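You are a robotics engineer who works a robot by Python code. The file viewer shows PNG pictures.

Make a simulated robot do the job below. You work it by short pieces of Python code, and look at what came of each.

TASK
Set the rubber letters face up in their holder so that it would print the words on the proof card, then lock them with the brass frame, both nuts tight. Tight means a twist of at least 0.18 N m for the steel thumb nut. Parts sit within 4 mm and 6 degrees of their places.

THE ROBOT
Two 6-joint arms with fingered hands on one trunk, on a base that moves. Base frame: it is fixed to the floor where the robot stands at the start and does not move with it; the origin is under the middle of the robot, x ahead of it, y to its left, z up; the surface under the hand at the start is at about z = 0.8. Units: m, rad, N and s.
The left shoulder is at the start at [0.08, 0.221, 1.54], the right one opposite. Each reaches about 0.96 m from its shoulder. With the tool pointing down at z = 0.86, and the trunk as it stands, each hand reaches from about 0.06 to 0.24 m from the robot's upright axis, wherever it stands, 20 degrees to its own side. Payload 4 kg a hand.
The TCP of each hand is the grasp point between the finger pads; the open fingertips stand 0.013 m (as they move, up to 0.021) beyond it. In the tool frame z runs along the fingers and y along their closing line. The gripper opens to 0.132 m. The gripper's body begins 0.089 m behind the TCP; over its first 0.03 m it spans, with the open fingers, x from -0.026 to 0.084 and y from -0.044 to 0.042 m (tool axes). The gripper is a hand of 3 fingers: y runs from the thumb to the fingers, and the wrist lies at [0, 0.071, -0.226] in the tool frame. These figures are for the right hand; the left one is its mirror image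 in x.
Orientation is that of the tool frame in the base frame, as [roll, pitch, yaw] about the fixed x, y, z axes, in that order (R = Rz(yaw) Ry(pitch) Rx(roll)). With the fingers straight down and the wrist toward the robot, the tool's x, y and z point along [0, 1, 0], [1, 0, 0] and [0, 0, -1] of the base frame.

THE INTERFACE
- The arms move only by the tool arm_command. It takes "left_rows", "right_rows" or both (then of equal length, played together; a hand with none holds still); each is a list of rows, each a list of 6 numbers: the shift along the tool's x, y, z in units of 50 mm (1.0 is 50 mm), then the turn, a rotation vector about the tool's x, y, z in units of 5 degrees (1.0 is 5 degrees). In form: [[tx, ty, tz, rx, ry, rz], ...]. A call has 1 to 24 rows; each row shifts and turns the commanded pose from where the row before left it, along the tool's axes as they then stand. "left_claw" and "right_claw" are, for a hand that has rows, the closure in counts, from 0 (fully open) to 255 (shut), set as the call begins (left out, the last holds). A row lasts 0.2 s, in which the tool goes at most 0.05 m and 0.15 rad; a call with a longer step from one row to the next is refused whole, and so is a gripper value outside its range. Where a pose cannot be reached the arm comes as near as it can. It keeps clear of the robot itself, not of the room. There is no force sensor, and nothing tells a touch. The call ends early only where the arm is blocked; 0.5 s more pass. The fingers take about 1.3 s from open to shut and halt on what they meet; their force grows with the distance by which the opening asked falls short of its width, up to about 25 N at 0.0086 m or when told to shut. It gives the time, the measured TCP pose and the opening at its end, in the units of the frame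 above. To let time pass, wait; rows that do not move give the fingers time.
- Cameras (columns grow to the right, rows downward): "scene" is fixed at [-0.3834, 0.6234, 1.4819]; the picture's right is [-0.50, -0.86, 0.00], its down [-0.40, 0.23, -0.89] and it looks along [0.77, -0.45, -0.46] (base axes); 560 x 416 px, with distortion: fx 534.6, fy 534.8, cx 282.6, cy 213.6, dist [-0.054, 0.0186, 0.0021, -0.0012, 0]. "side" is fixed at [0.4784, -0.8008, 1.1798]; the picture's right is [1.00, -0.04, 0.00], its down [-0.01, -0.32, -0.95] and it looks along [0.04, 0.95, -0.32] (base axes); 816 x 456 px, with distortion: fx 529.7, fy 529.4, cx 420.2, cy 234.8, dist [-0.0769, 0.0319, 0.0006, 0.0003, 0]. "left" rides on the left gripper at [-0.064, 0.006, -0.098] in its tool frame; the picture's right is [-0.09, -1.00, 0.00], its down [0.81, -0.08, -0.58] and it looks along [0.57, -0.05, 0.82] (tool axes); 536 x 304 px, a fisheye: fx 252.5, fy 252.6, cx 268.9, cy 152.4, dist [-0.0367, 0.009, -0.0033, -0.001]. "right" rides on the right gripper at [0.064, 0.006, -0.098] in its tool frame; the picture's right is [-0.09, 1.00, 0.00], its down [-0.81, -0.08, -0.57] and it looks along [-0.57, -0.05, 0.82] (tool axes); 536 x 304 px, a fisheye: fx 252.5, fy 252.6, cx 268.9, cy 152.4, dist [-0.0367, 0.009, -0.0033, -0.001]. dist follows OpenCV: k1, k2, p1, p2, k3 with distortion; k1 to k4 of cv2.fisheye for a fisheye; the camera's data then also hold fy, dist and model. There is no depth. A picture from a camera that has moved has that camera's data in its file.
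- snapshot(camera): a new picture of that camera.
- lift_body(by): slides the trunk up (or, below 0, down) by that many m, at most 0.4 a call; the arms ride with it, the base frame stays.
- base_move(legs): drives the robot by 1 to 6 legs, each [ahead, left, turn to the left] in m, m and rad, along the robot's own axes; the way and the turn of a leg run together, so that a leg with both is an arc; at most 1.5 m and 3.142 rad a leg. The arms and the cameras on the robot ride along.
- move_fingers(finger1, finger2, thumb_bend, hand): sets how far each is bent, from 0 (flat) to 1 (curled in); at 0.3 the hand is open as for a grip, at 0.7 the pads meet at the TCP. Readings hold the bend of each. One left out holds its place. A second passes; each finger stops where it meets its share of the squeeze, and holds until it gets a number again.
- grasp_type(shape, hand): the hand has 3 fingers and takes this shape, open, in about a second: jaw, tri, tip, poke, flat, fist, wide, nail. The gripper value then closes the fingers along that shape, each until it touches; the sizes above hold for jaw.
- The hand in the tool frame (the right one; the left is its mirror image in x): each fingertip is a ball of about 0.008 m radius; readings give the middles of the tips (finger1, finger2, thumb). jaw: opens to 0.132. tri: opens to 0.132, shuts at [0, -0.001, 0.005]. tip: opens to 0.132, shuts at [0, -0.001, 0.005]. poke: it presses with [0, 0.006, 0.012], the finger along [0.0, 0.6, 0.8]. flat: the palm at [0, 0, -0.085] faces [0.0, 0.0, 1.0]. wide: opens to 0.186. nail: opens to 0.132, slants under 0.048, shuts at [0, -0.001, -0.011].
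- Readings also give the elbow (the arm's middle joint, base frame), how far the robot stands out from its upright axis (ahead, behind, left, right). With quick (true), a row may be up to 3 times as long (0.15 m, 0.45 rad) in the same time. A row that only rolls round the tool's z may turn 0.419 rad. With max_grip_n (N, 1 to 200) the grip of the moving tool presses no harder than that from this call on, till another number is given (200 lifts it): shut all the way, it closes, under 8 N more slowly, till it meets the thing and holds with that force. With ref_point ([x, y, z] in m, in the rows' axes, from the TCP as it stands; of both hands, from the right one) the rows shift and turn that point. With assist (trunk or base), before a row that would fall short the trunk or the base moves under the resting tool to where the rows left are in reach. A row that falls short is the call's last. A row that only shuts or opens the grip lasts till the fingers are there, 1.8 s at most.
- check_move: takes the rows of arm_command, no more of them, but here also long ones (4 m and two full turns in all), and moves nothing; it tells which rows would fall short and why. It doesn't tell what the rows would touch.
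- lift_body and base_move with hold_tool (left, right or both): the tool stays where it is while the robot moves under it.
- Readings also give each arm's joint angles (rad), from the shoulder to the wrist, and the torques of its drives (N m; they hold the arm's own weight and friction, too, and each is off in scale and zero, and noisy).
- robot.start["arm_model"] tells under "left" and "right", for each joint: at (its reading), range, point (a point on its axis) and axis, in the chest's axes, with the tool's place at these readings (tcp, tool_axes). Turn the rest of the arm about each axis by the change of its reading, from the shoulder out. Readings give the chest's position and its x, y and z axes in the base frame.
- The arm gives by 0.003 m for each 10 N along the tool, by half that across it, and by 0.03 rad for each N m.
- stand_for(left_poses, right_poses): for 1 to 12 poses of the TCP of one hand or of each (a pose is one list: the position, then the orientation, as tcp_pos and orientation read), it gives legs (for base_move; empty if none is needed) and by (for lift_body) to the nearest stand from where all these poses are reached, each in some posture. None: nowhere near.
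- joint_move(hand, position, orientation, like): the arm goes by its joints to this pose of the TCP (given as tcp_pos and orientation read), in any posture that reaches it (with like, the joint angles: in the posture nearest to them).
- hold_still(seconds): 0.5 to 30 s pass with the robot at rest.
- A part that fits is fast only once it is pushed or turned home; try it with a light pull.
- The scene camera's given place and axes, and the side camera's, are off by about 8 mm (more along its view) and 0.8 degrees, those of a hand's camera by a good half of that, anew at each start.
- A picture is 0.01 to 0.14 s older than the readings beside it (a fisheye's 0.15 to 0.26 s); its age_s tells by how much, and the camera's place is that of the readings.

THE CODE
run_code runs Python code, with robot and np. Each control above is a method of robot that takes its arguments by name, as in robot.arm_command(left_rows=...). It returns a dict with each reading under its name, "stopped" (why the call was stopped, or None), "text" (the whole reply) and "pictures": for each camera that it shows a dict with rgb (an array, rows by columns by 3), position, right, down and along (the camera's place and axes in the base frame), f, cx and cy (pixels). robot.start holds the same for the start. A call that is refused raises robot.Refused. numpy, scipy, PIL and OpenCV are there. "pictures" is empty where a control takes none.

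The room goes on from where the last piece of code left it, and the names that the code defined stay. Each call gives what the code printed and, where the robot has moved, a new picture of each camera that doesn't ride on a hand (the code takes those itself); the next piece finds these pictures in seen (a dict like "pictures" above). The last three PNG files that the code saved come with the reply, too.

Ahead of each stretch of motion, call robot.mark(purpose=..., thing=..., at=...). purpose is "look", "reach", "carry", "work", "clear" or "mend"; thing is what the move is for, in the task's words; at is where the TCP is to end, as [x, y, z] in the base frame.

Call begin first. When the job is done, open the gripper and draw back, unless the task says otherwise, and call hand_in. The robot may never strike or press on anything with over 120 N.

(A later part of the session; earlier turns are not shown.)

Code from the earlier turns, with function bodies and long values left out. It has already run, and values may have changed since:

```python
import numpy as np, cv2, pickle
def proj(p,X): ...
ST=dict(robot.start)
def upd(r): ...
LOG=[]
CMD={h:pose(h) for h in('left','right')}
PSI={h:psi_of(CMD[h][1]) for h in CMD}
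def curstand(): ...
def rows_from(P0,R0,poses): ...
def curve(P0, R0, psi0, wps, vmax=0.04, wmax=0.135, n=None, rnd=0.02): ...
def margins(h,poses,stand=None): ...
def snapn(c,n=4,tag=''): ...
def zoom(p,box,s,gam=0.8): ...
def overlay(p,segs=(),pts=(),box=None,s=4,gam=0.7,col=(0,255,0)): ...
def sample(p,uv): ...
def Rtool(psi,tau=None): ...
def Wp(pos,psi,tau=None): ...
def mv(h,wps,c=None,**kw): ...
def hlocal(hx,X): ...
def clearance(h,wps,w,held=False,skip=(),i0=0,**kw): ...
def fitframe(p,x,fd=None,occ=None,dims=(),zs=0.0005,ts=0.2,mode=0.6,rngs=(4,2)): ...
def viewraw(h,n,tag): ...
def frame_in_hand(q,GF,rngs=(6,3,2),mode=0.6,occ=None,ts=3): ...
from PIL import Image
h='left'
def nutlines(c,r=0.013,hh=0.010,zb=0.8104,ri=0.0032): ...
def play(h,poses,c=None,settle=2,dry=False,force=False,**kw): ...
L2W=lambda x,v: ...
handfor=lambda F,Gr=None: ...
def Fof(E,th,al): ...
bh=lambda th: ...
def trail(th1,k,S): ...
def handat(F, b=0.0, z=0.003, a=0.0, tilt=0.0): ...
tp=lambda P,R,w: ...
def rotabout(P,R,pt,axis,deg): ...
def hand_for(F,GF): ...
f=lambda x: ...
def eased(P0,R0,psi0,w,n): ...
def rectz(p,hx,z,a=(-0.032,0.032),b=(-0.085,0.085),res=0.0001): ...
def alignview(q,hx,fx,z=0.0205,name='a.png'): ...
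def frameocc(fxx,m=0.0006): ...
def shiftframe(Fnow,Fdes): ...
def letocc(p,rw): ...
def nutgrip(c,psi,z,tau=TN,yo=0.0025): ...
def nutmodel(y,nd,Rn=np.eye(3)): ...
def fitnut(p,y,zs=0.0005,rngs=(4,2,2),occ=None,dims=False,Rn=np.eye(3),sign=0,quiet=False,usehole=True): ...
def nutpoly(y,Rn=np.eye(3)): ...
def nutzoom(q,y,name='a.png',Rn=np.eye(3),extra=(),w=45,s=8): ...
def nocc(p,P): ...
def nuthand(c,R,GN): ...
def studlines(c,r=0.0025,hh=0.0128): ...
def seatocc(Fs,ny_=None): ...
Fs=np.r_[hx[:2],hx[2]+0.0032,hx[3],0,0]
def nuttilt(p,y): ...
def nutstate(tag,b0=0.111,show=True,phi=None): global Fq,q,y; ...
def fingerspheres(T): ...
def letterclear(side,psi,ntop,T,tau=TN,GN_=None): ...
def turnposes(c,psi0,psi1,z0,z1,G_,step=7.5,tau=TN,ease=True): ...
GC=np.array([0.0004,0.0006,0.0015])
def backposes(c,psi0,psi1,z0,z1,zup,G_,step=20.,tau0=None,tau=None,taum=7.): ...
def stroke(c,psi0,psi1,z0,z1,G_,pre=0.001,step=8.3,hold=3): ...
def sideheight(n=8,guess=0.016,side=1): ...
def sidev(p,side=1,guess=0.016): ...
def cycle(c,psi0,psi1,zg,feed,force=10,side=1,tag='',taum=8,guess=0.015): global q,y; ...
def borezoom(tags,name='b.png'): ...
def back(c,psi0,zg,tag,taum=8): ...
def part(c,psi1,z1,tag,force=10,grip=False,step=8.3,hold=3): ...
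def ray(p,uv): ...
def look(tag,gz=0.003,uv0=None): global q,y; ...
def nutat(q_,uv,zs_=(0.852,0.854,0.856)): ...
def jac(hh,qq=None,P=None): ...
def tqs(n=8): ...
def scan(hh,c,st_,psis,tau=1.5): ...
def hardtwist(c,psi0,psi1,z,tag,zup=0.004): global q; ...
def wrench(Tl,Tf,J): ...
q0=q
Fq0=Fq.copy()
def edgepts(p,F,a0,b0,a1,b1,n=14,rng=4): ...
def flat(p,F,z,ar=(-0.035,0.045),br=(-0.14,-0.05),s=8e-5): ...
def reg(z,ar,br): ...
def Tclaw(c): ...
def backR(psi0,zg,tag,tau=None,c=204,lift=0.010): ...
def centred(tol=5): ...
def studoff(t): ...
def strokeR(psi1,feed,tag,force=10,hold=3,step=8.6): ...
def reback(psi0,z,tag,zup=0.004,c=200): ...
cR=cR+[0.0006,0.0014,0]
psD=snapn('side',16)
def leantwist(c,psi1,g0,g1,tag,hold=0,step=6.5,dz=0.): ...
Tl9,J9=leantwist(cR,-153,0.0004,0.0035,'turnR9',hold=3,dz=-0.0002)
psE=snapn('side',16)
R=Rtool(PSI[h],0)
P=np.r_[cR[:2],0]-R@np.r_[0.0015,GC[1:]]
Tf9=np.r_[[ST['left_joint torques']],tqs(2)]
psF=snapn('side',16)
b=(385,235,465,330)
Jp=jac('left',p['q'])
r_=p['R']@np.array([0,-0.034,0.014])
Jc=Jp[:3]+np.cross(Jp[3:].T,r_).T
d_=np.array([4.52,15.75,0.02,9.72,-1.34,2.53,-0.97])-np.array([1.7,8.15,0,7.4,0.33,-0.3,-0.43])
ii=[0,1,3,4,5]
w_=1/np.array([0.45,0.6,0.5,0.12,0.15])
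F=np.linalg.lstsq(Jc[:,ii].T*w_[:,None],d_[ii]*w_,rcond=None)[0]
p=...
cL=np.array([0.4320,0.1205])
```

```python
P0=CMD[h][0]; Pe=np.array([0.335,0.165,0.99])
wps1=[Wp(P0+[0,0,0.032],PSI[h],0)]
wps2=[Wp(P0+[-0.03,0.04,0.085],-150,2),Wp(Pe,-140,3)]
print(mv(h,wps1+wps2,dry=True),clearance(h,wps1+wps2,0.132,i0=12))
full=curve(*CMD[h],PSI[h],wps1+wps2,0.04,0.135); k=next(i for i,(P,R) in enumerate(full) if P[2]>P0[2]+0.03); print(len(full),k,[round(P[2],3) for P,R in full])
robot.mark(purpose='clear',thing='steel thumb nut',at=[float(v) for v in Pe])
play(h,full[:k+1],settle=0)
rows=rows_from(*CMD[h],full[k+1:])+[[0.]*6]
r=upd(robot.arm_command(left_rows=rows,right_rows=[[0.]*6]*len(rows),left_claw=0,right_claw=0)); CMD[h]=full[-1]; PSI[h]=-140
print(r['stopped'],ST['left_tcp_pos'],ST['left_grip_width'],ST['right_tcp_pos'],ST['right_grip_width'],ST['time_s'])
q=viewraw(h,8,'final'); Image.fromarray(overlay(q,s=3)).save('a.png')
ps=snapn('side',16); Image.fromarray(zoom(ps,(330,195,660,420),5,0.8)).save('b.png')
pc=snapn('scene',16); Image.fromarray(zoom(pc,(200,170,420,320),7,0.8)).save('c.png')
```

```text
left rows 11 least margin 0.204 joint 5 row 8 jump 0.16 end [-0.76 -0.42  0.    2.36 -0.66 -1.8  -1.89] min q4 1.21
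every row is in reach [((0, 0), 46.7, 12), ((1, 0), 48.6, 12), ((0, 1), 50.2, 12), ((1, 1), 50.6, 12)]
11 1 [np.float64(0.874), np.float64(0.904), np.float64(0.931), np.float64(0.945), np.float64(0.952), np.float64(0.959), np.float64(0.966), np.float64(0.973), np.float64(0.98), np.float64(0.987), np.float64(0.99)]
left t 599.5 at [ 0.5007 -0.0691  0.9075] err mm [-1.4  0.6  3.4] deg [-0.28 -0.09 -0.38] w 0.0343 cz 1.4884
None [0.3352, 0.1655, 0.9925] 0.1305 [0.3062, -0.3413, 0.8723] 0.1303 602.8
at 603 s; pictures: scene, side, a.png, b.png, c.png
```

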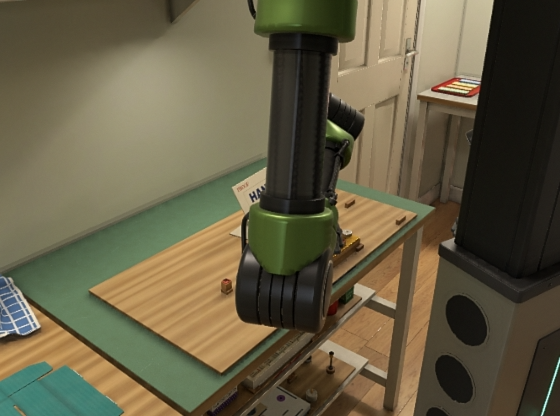

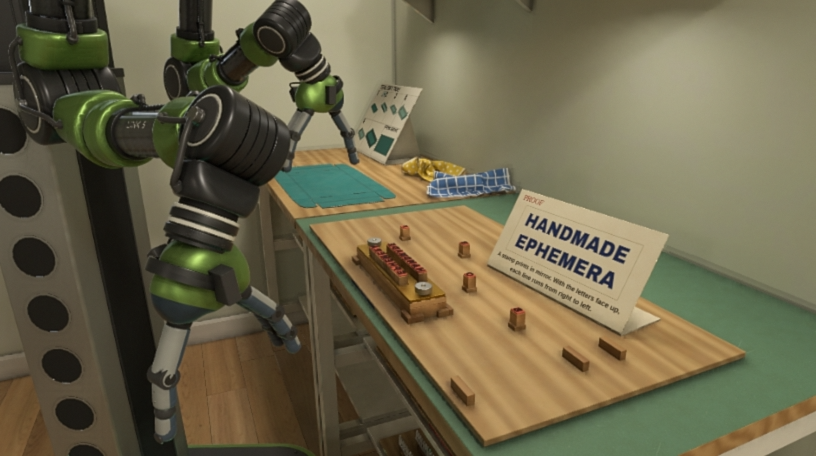

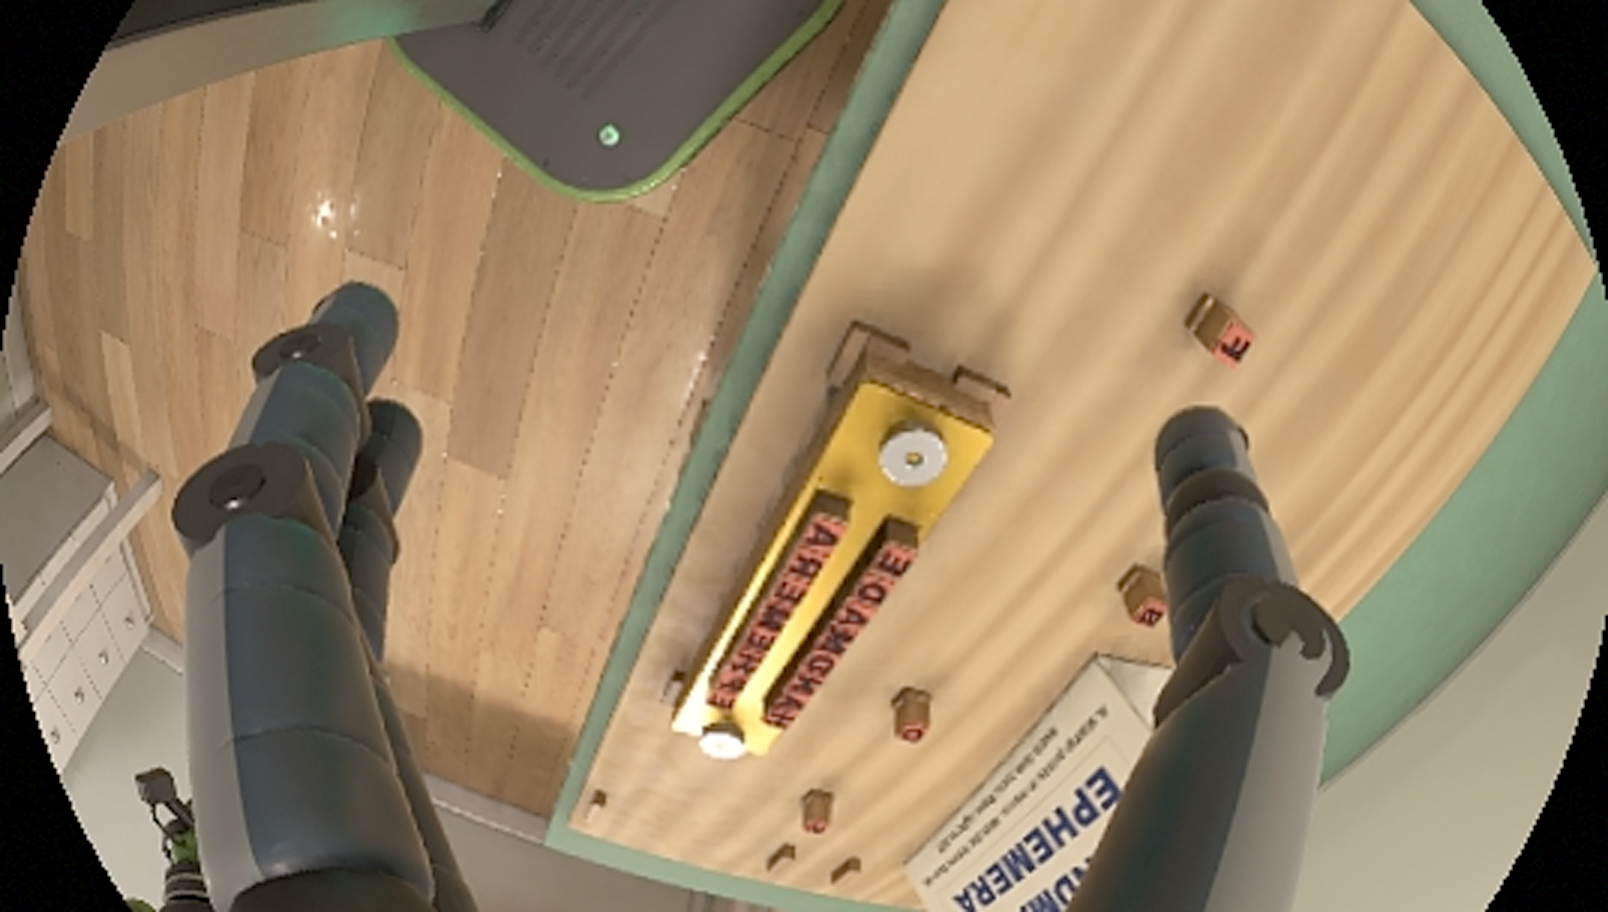

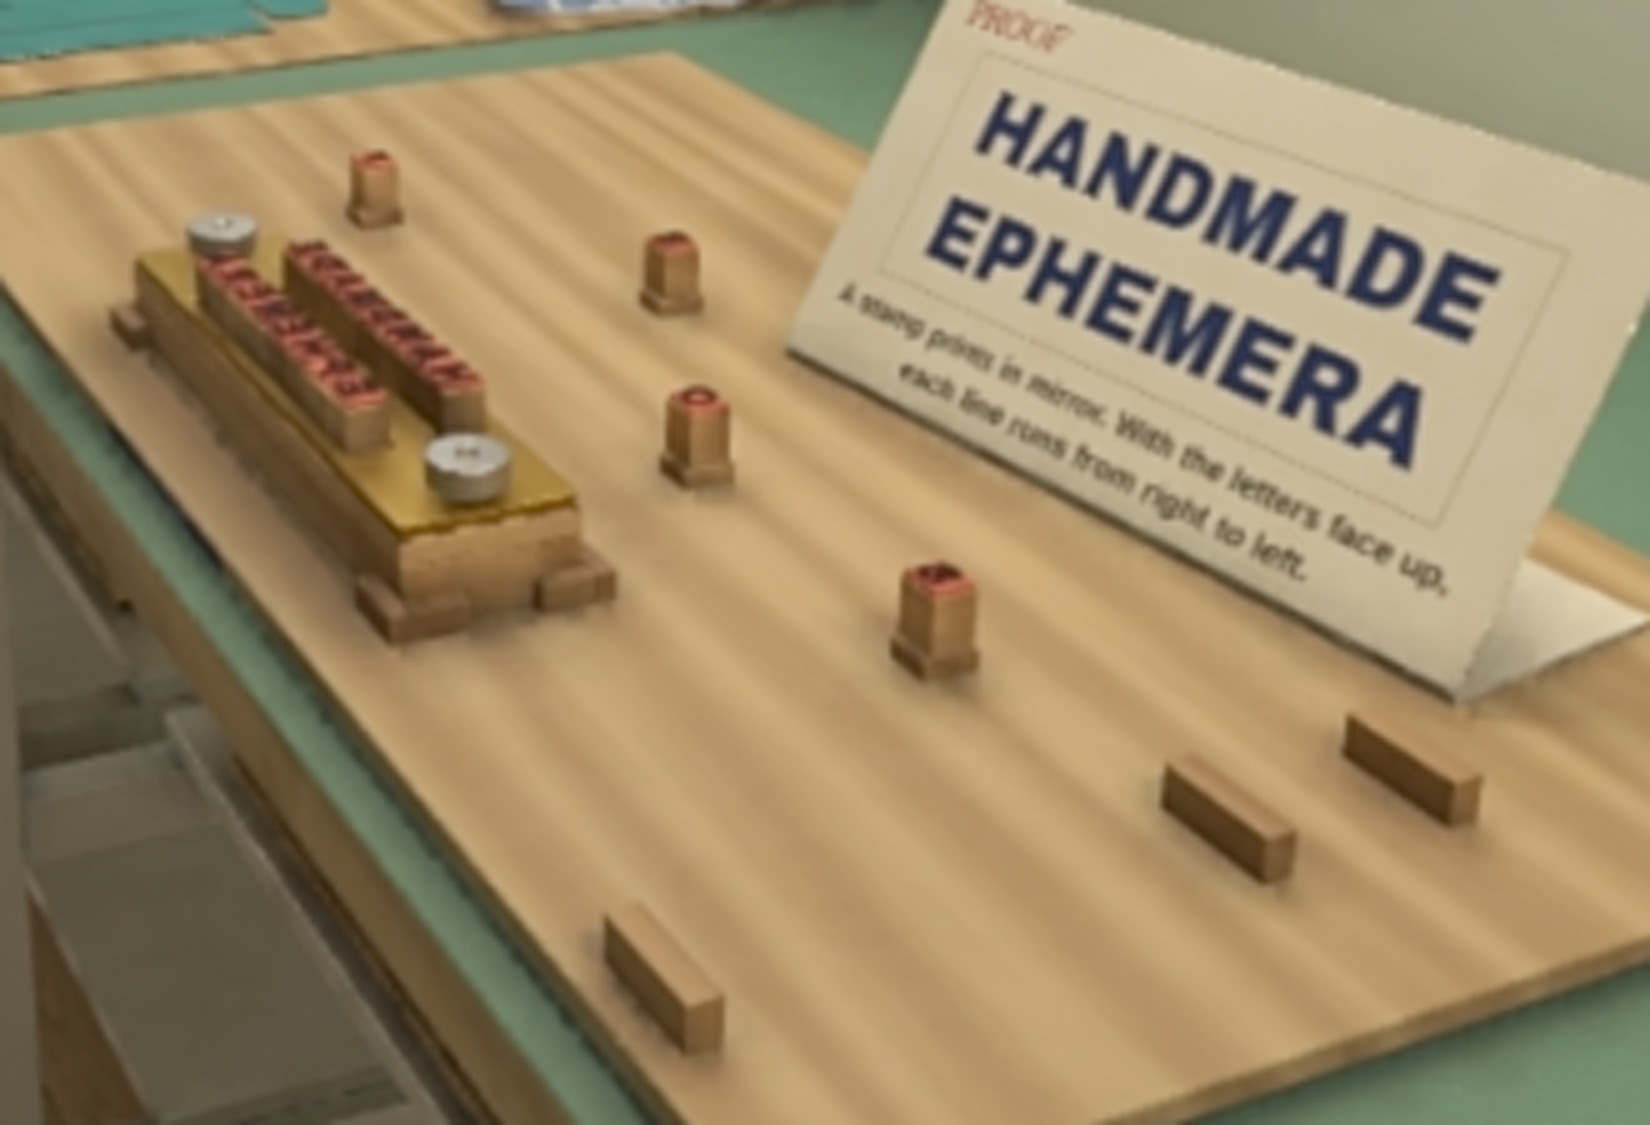

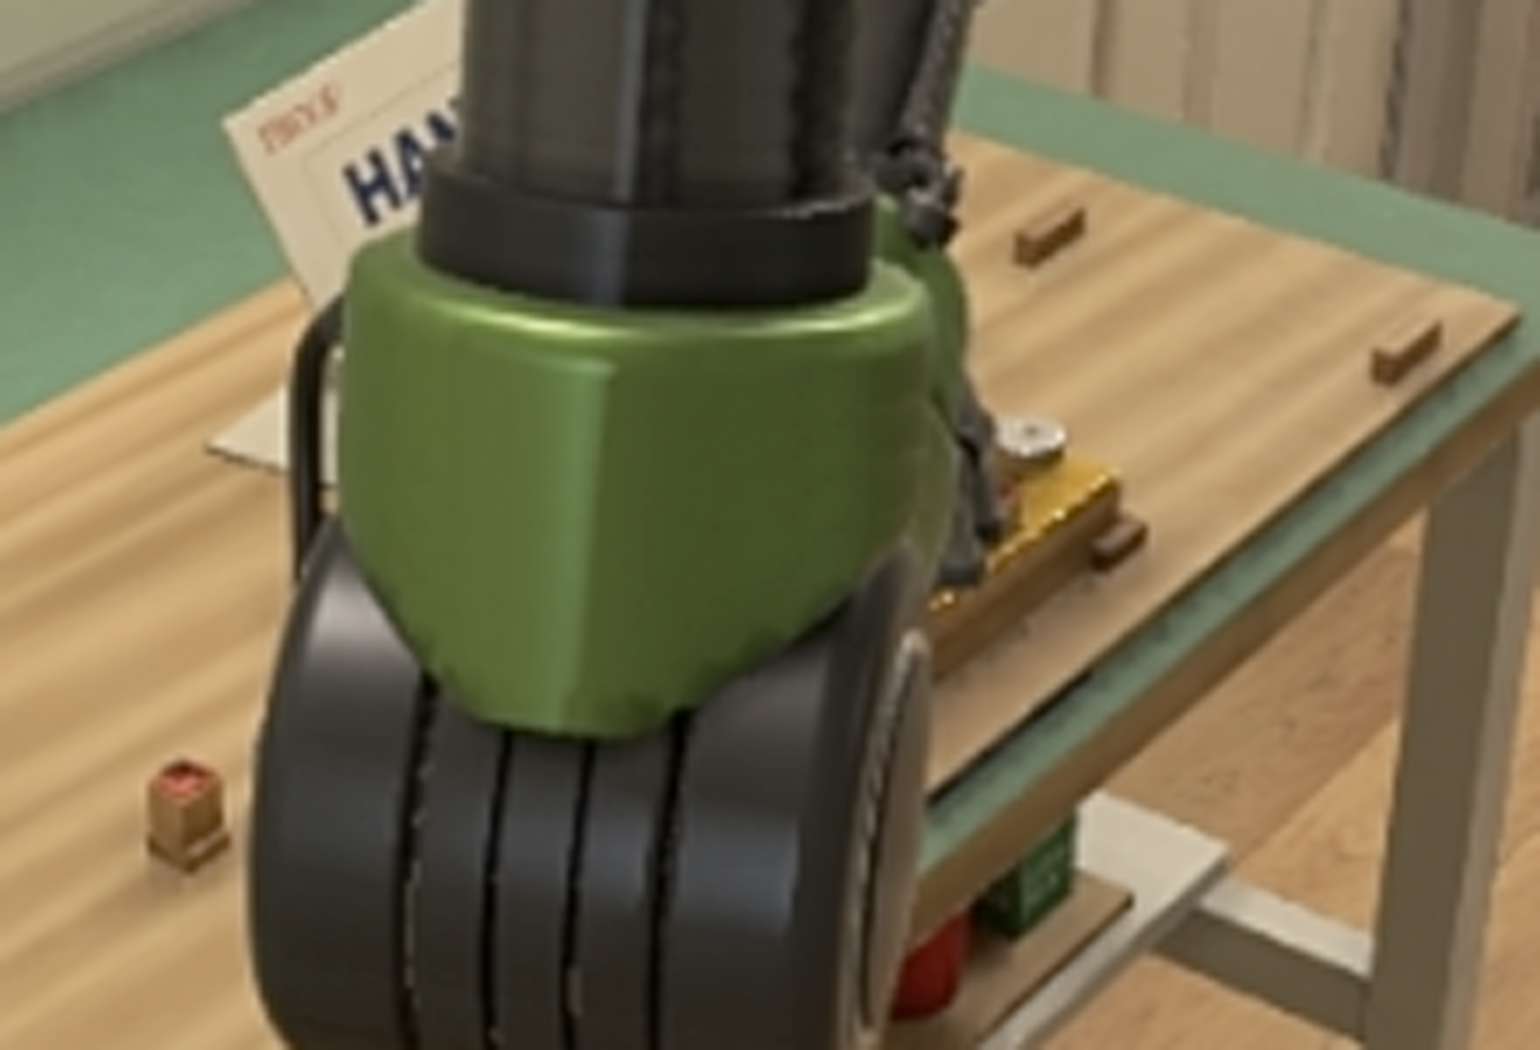

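```python
def printview(p,F):
    I=flat(p,F,0.0183,ar=(-0.032,0.032),br=(-0.13,0.13),s=1.8e-4); return np.clip(I[:,::-1],0,255).astype(np.uint8)
Ff,_=fitframe(q,Fs,occ=seatocc(Fs,None),zs=0.002,ts=0.2,rngs=(5,3,2))
Image.fromarray(np.vstack([printview(q,Ff),printview(q0,Fq0)])).save('a.png')
s0=robot.start['pictures']['side']['rgb']; b=(290,150,760,450)
A=cv2.resize(s0[b[1]:b[3],b[0]:b[2]],None,fx=2,fy=2,interpolation=cv2.INTER_CUBIC); B=cv2.resize(ps['rgb'][b[1]:b[3],b[0]:b[2]],None,fx=2,fy=2,interpolation=cv2.INTER_CUBIC)
Image.fromarray(np.vstack([A,B])).save('b.png')
yl=fitnut(q,np.r_[L2W(Ff,[0,0.111,0.0126]),10],zs=0.001,rngs=(4,2,2)); print(hlocal(Ff,yl[:3])*1000)
```

```text
frame [ 0.4714  0.0168  0.8401 21.1071  0.0182 -0.    ] {} {np.str_('in'): 35, np.str_('wo'): 35, np.str_('out'): 79, np.str_('end'): 12, np.str_('oend'): 19} rms 0.19
nut [0.4312 0.12   0.8533] phi 0.2 R 12.70 r 3.37 n 84 rms 0.23
[ -0.40101402 110.72794213  13.10990317]
at 603 s; pictures: a.png, b.png
```

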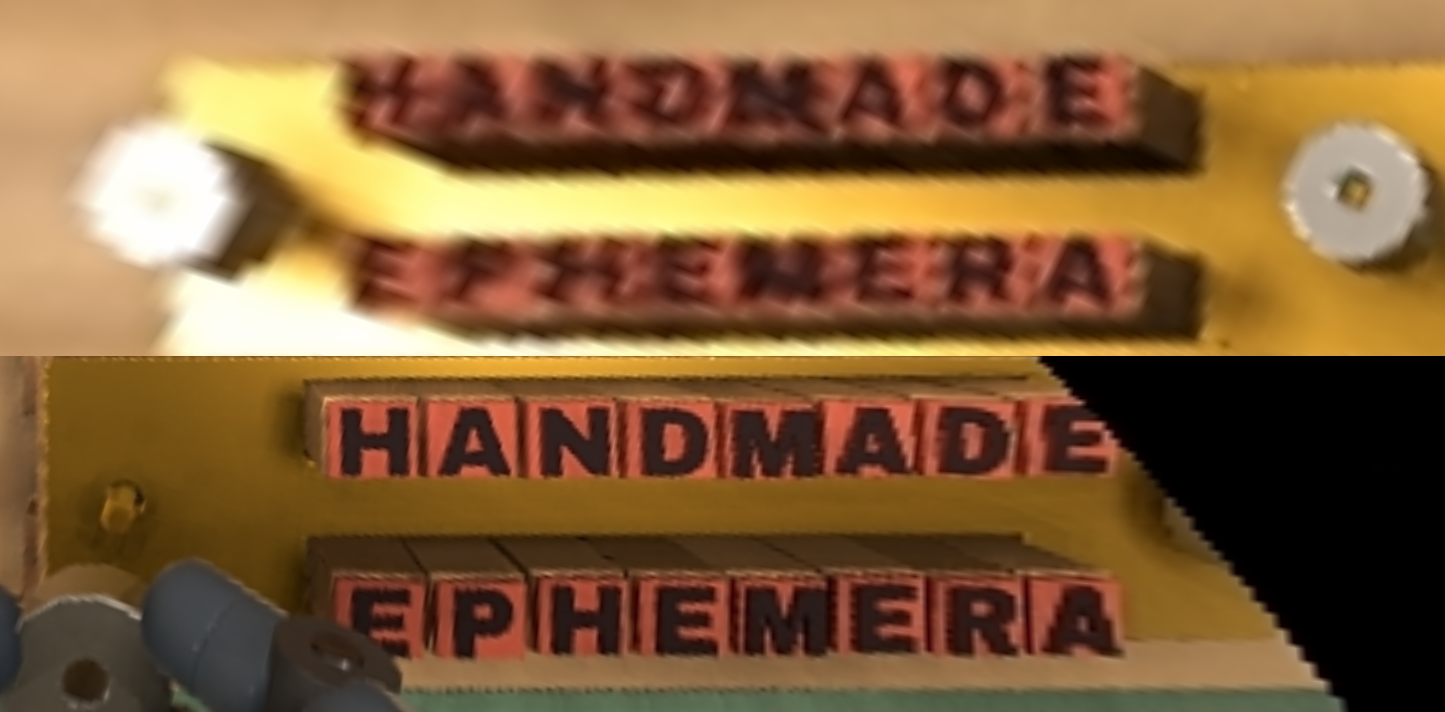

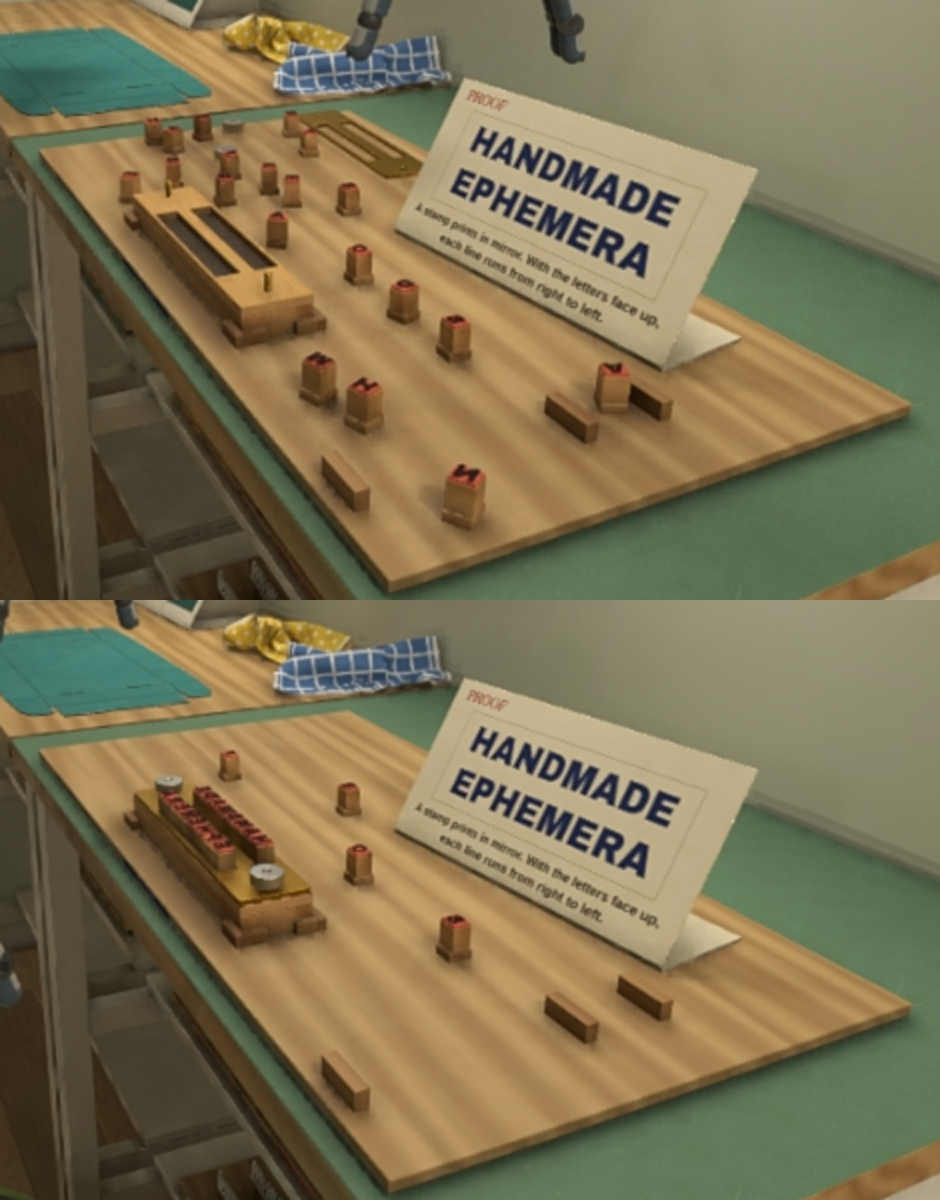

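```python
def phase12(p,c):
    a=np.radians(np.arange(0,360,2.)); rs=np.arange(0.009,0.0165,0.00005); out=[]
    for t in a:
        X=c+np.c_[rs*np.cos(t),rs*np.sin(t),0*rs]; g=np.gradient(sample(p,proj(p,X))[:,2]); w=np.maximum(-g,0)**3; out.append((w*rs).sum()/w.sum())
    out=np.array(out); Bm=np.c_[np.ones_like(a),np.cos(a),np.sin(a),np.cos(2*a),np.sin(2*a)]; e=out-Bm@np.linalg.lstsq(Bm,out,rcond=None)[0]
    H=[np.mean(e*np.exp(1j*k*a))*2000 for k in range(8,17)]
    return np.round(np.abs(H),3),round(np.degrees(np.angle(H[4]))/12%30,1)
print(phase12(q,yl[:3]))
for t in('relL','relL2','preT5'):
    p=[k for k in LOG if k['tag']==t][-1]['view']; yy=fitnut(p,np.r_[p['tcp']+p['R']@[0.0005,0,0.004],5],zs=0.003,rngs=(8,4,2,2),occ=nocc,quiet=True); print(t,yy[3].round(1),phase12(p,yy[:3]))
nutzoom(q,yl,'a.png',w=22,s=18);
```

```text
(array([0.058, 0.078, 0.11 , 0.065, 0.1  , 0.014, 0.061, 0.09 , 0.031]), np.float64(11.2))
relL 10.5 (array([0.023, 0.02 , 0.003, 0.016, 0.174, 0.033, 0.054, 0.026, 0.023]), np.float64(11.5))
relL2 9.3 (array([0.072, 0.027, 0.029, 0.011, 0.22 , 0.026, 0.05 , 0.045, 0.022]), np.float64(9.0))
preT5 12.4 (array([0.089, 0.108, 0.064, 0.018, 0.137, 0.056, 0.059, 0.067, 0.067]), np.float64(11.3))
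at 603 s; pictures: a.png
```

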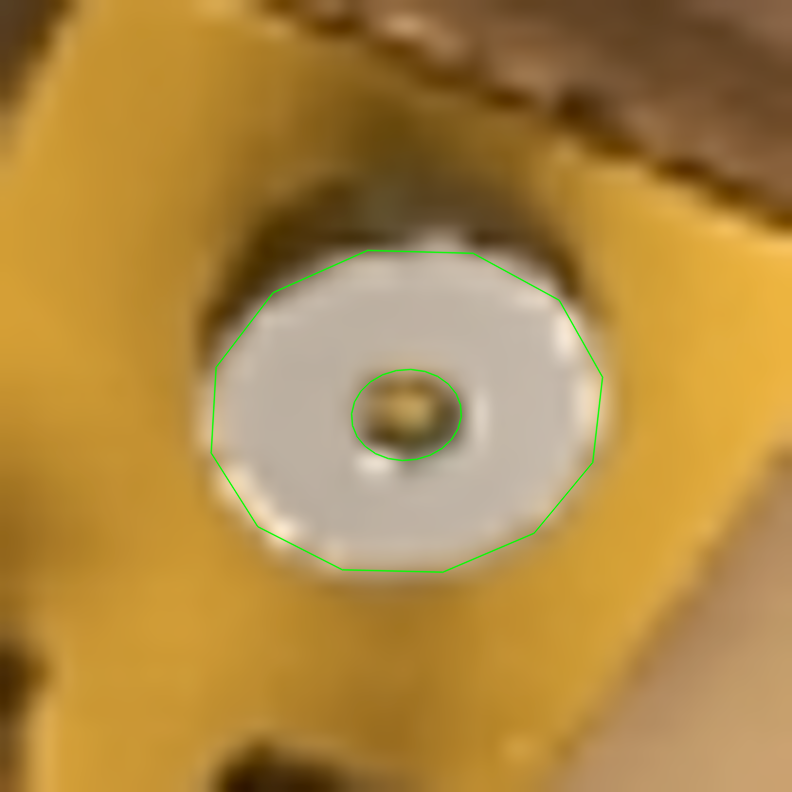

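Request:
hand_in()

```text
Handed in.
```

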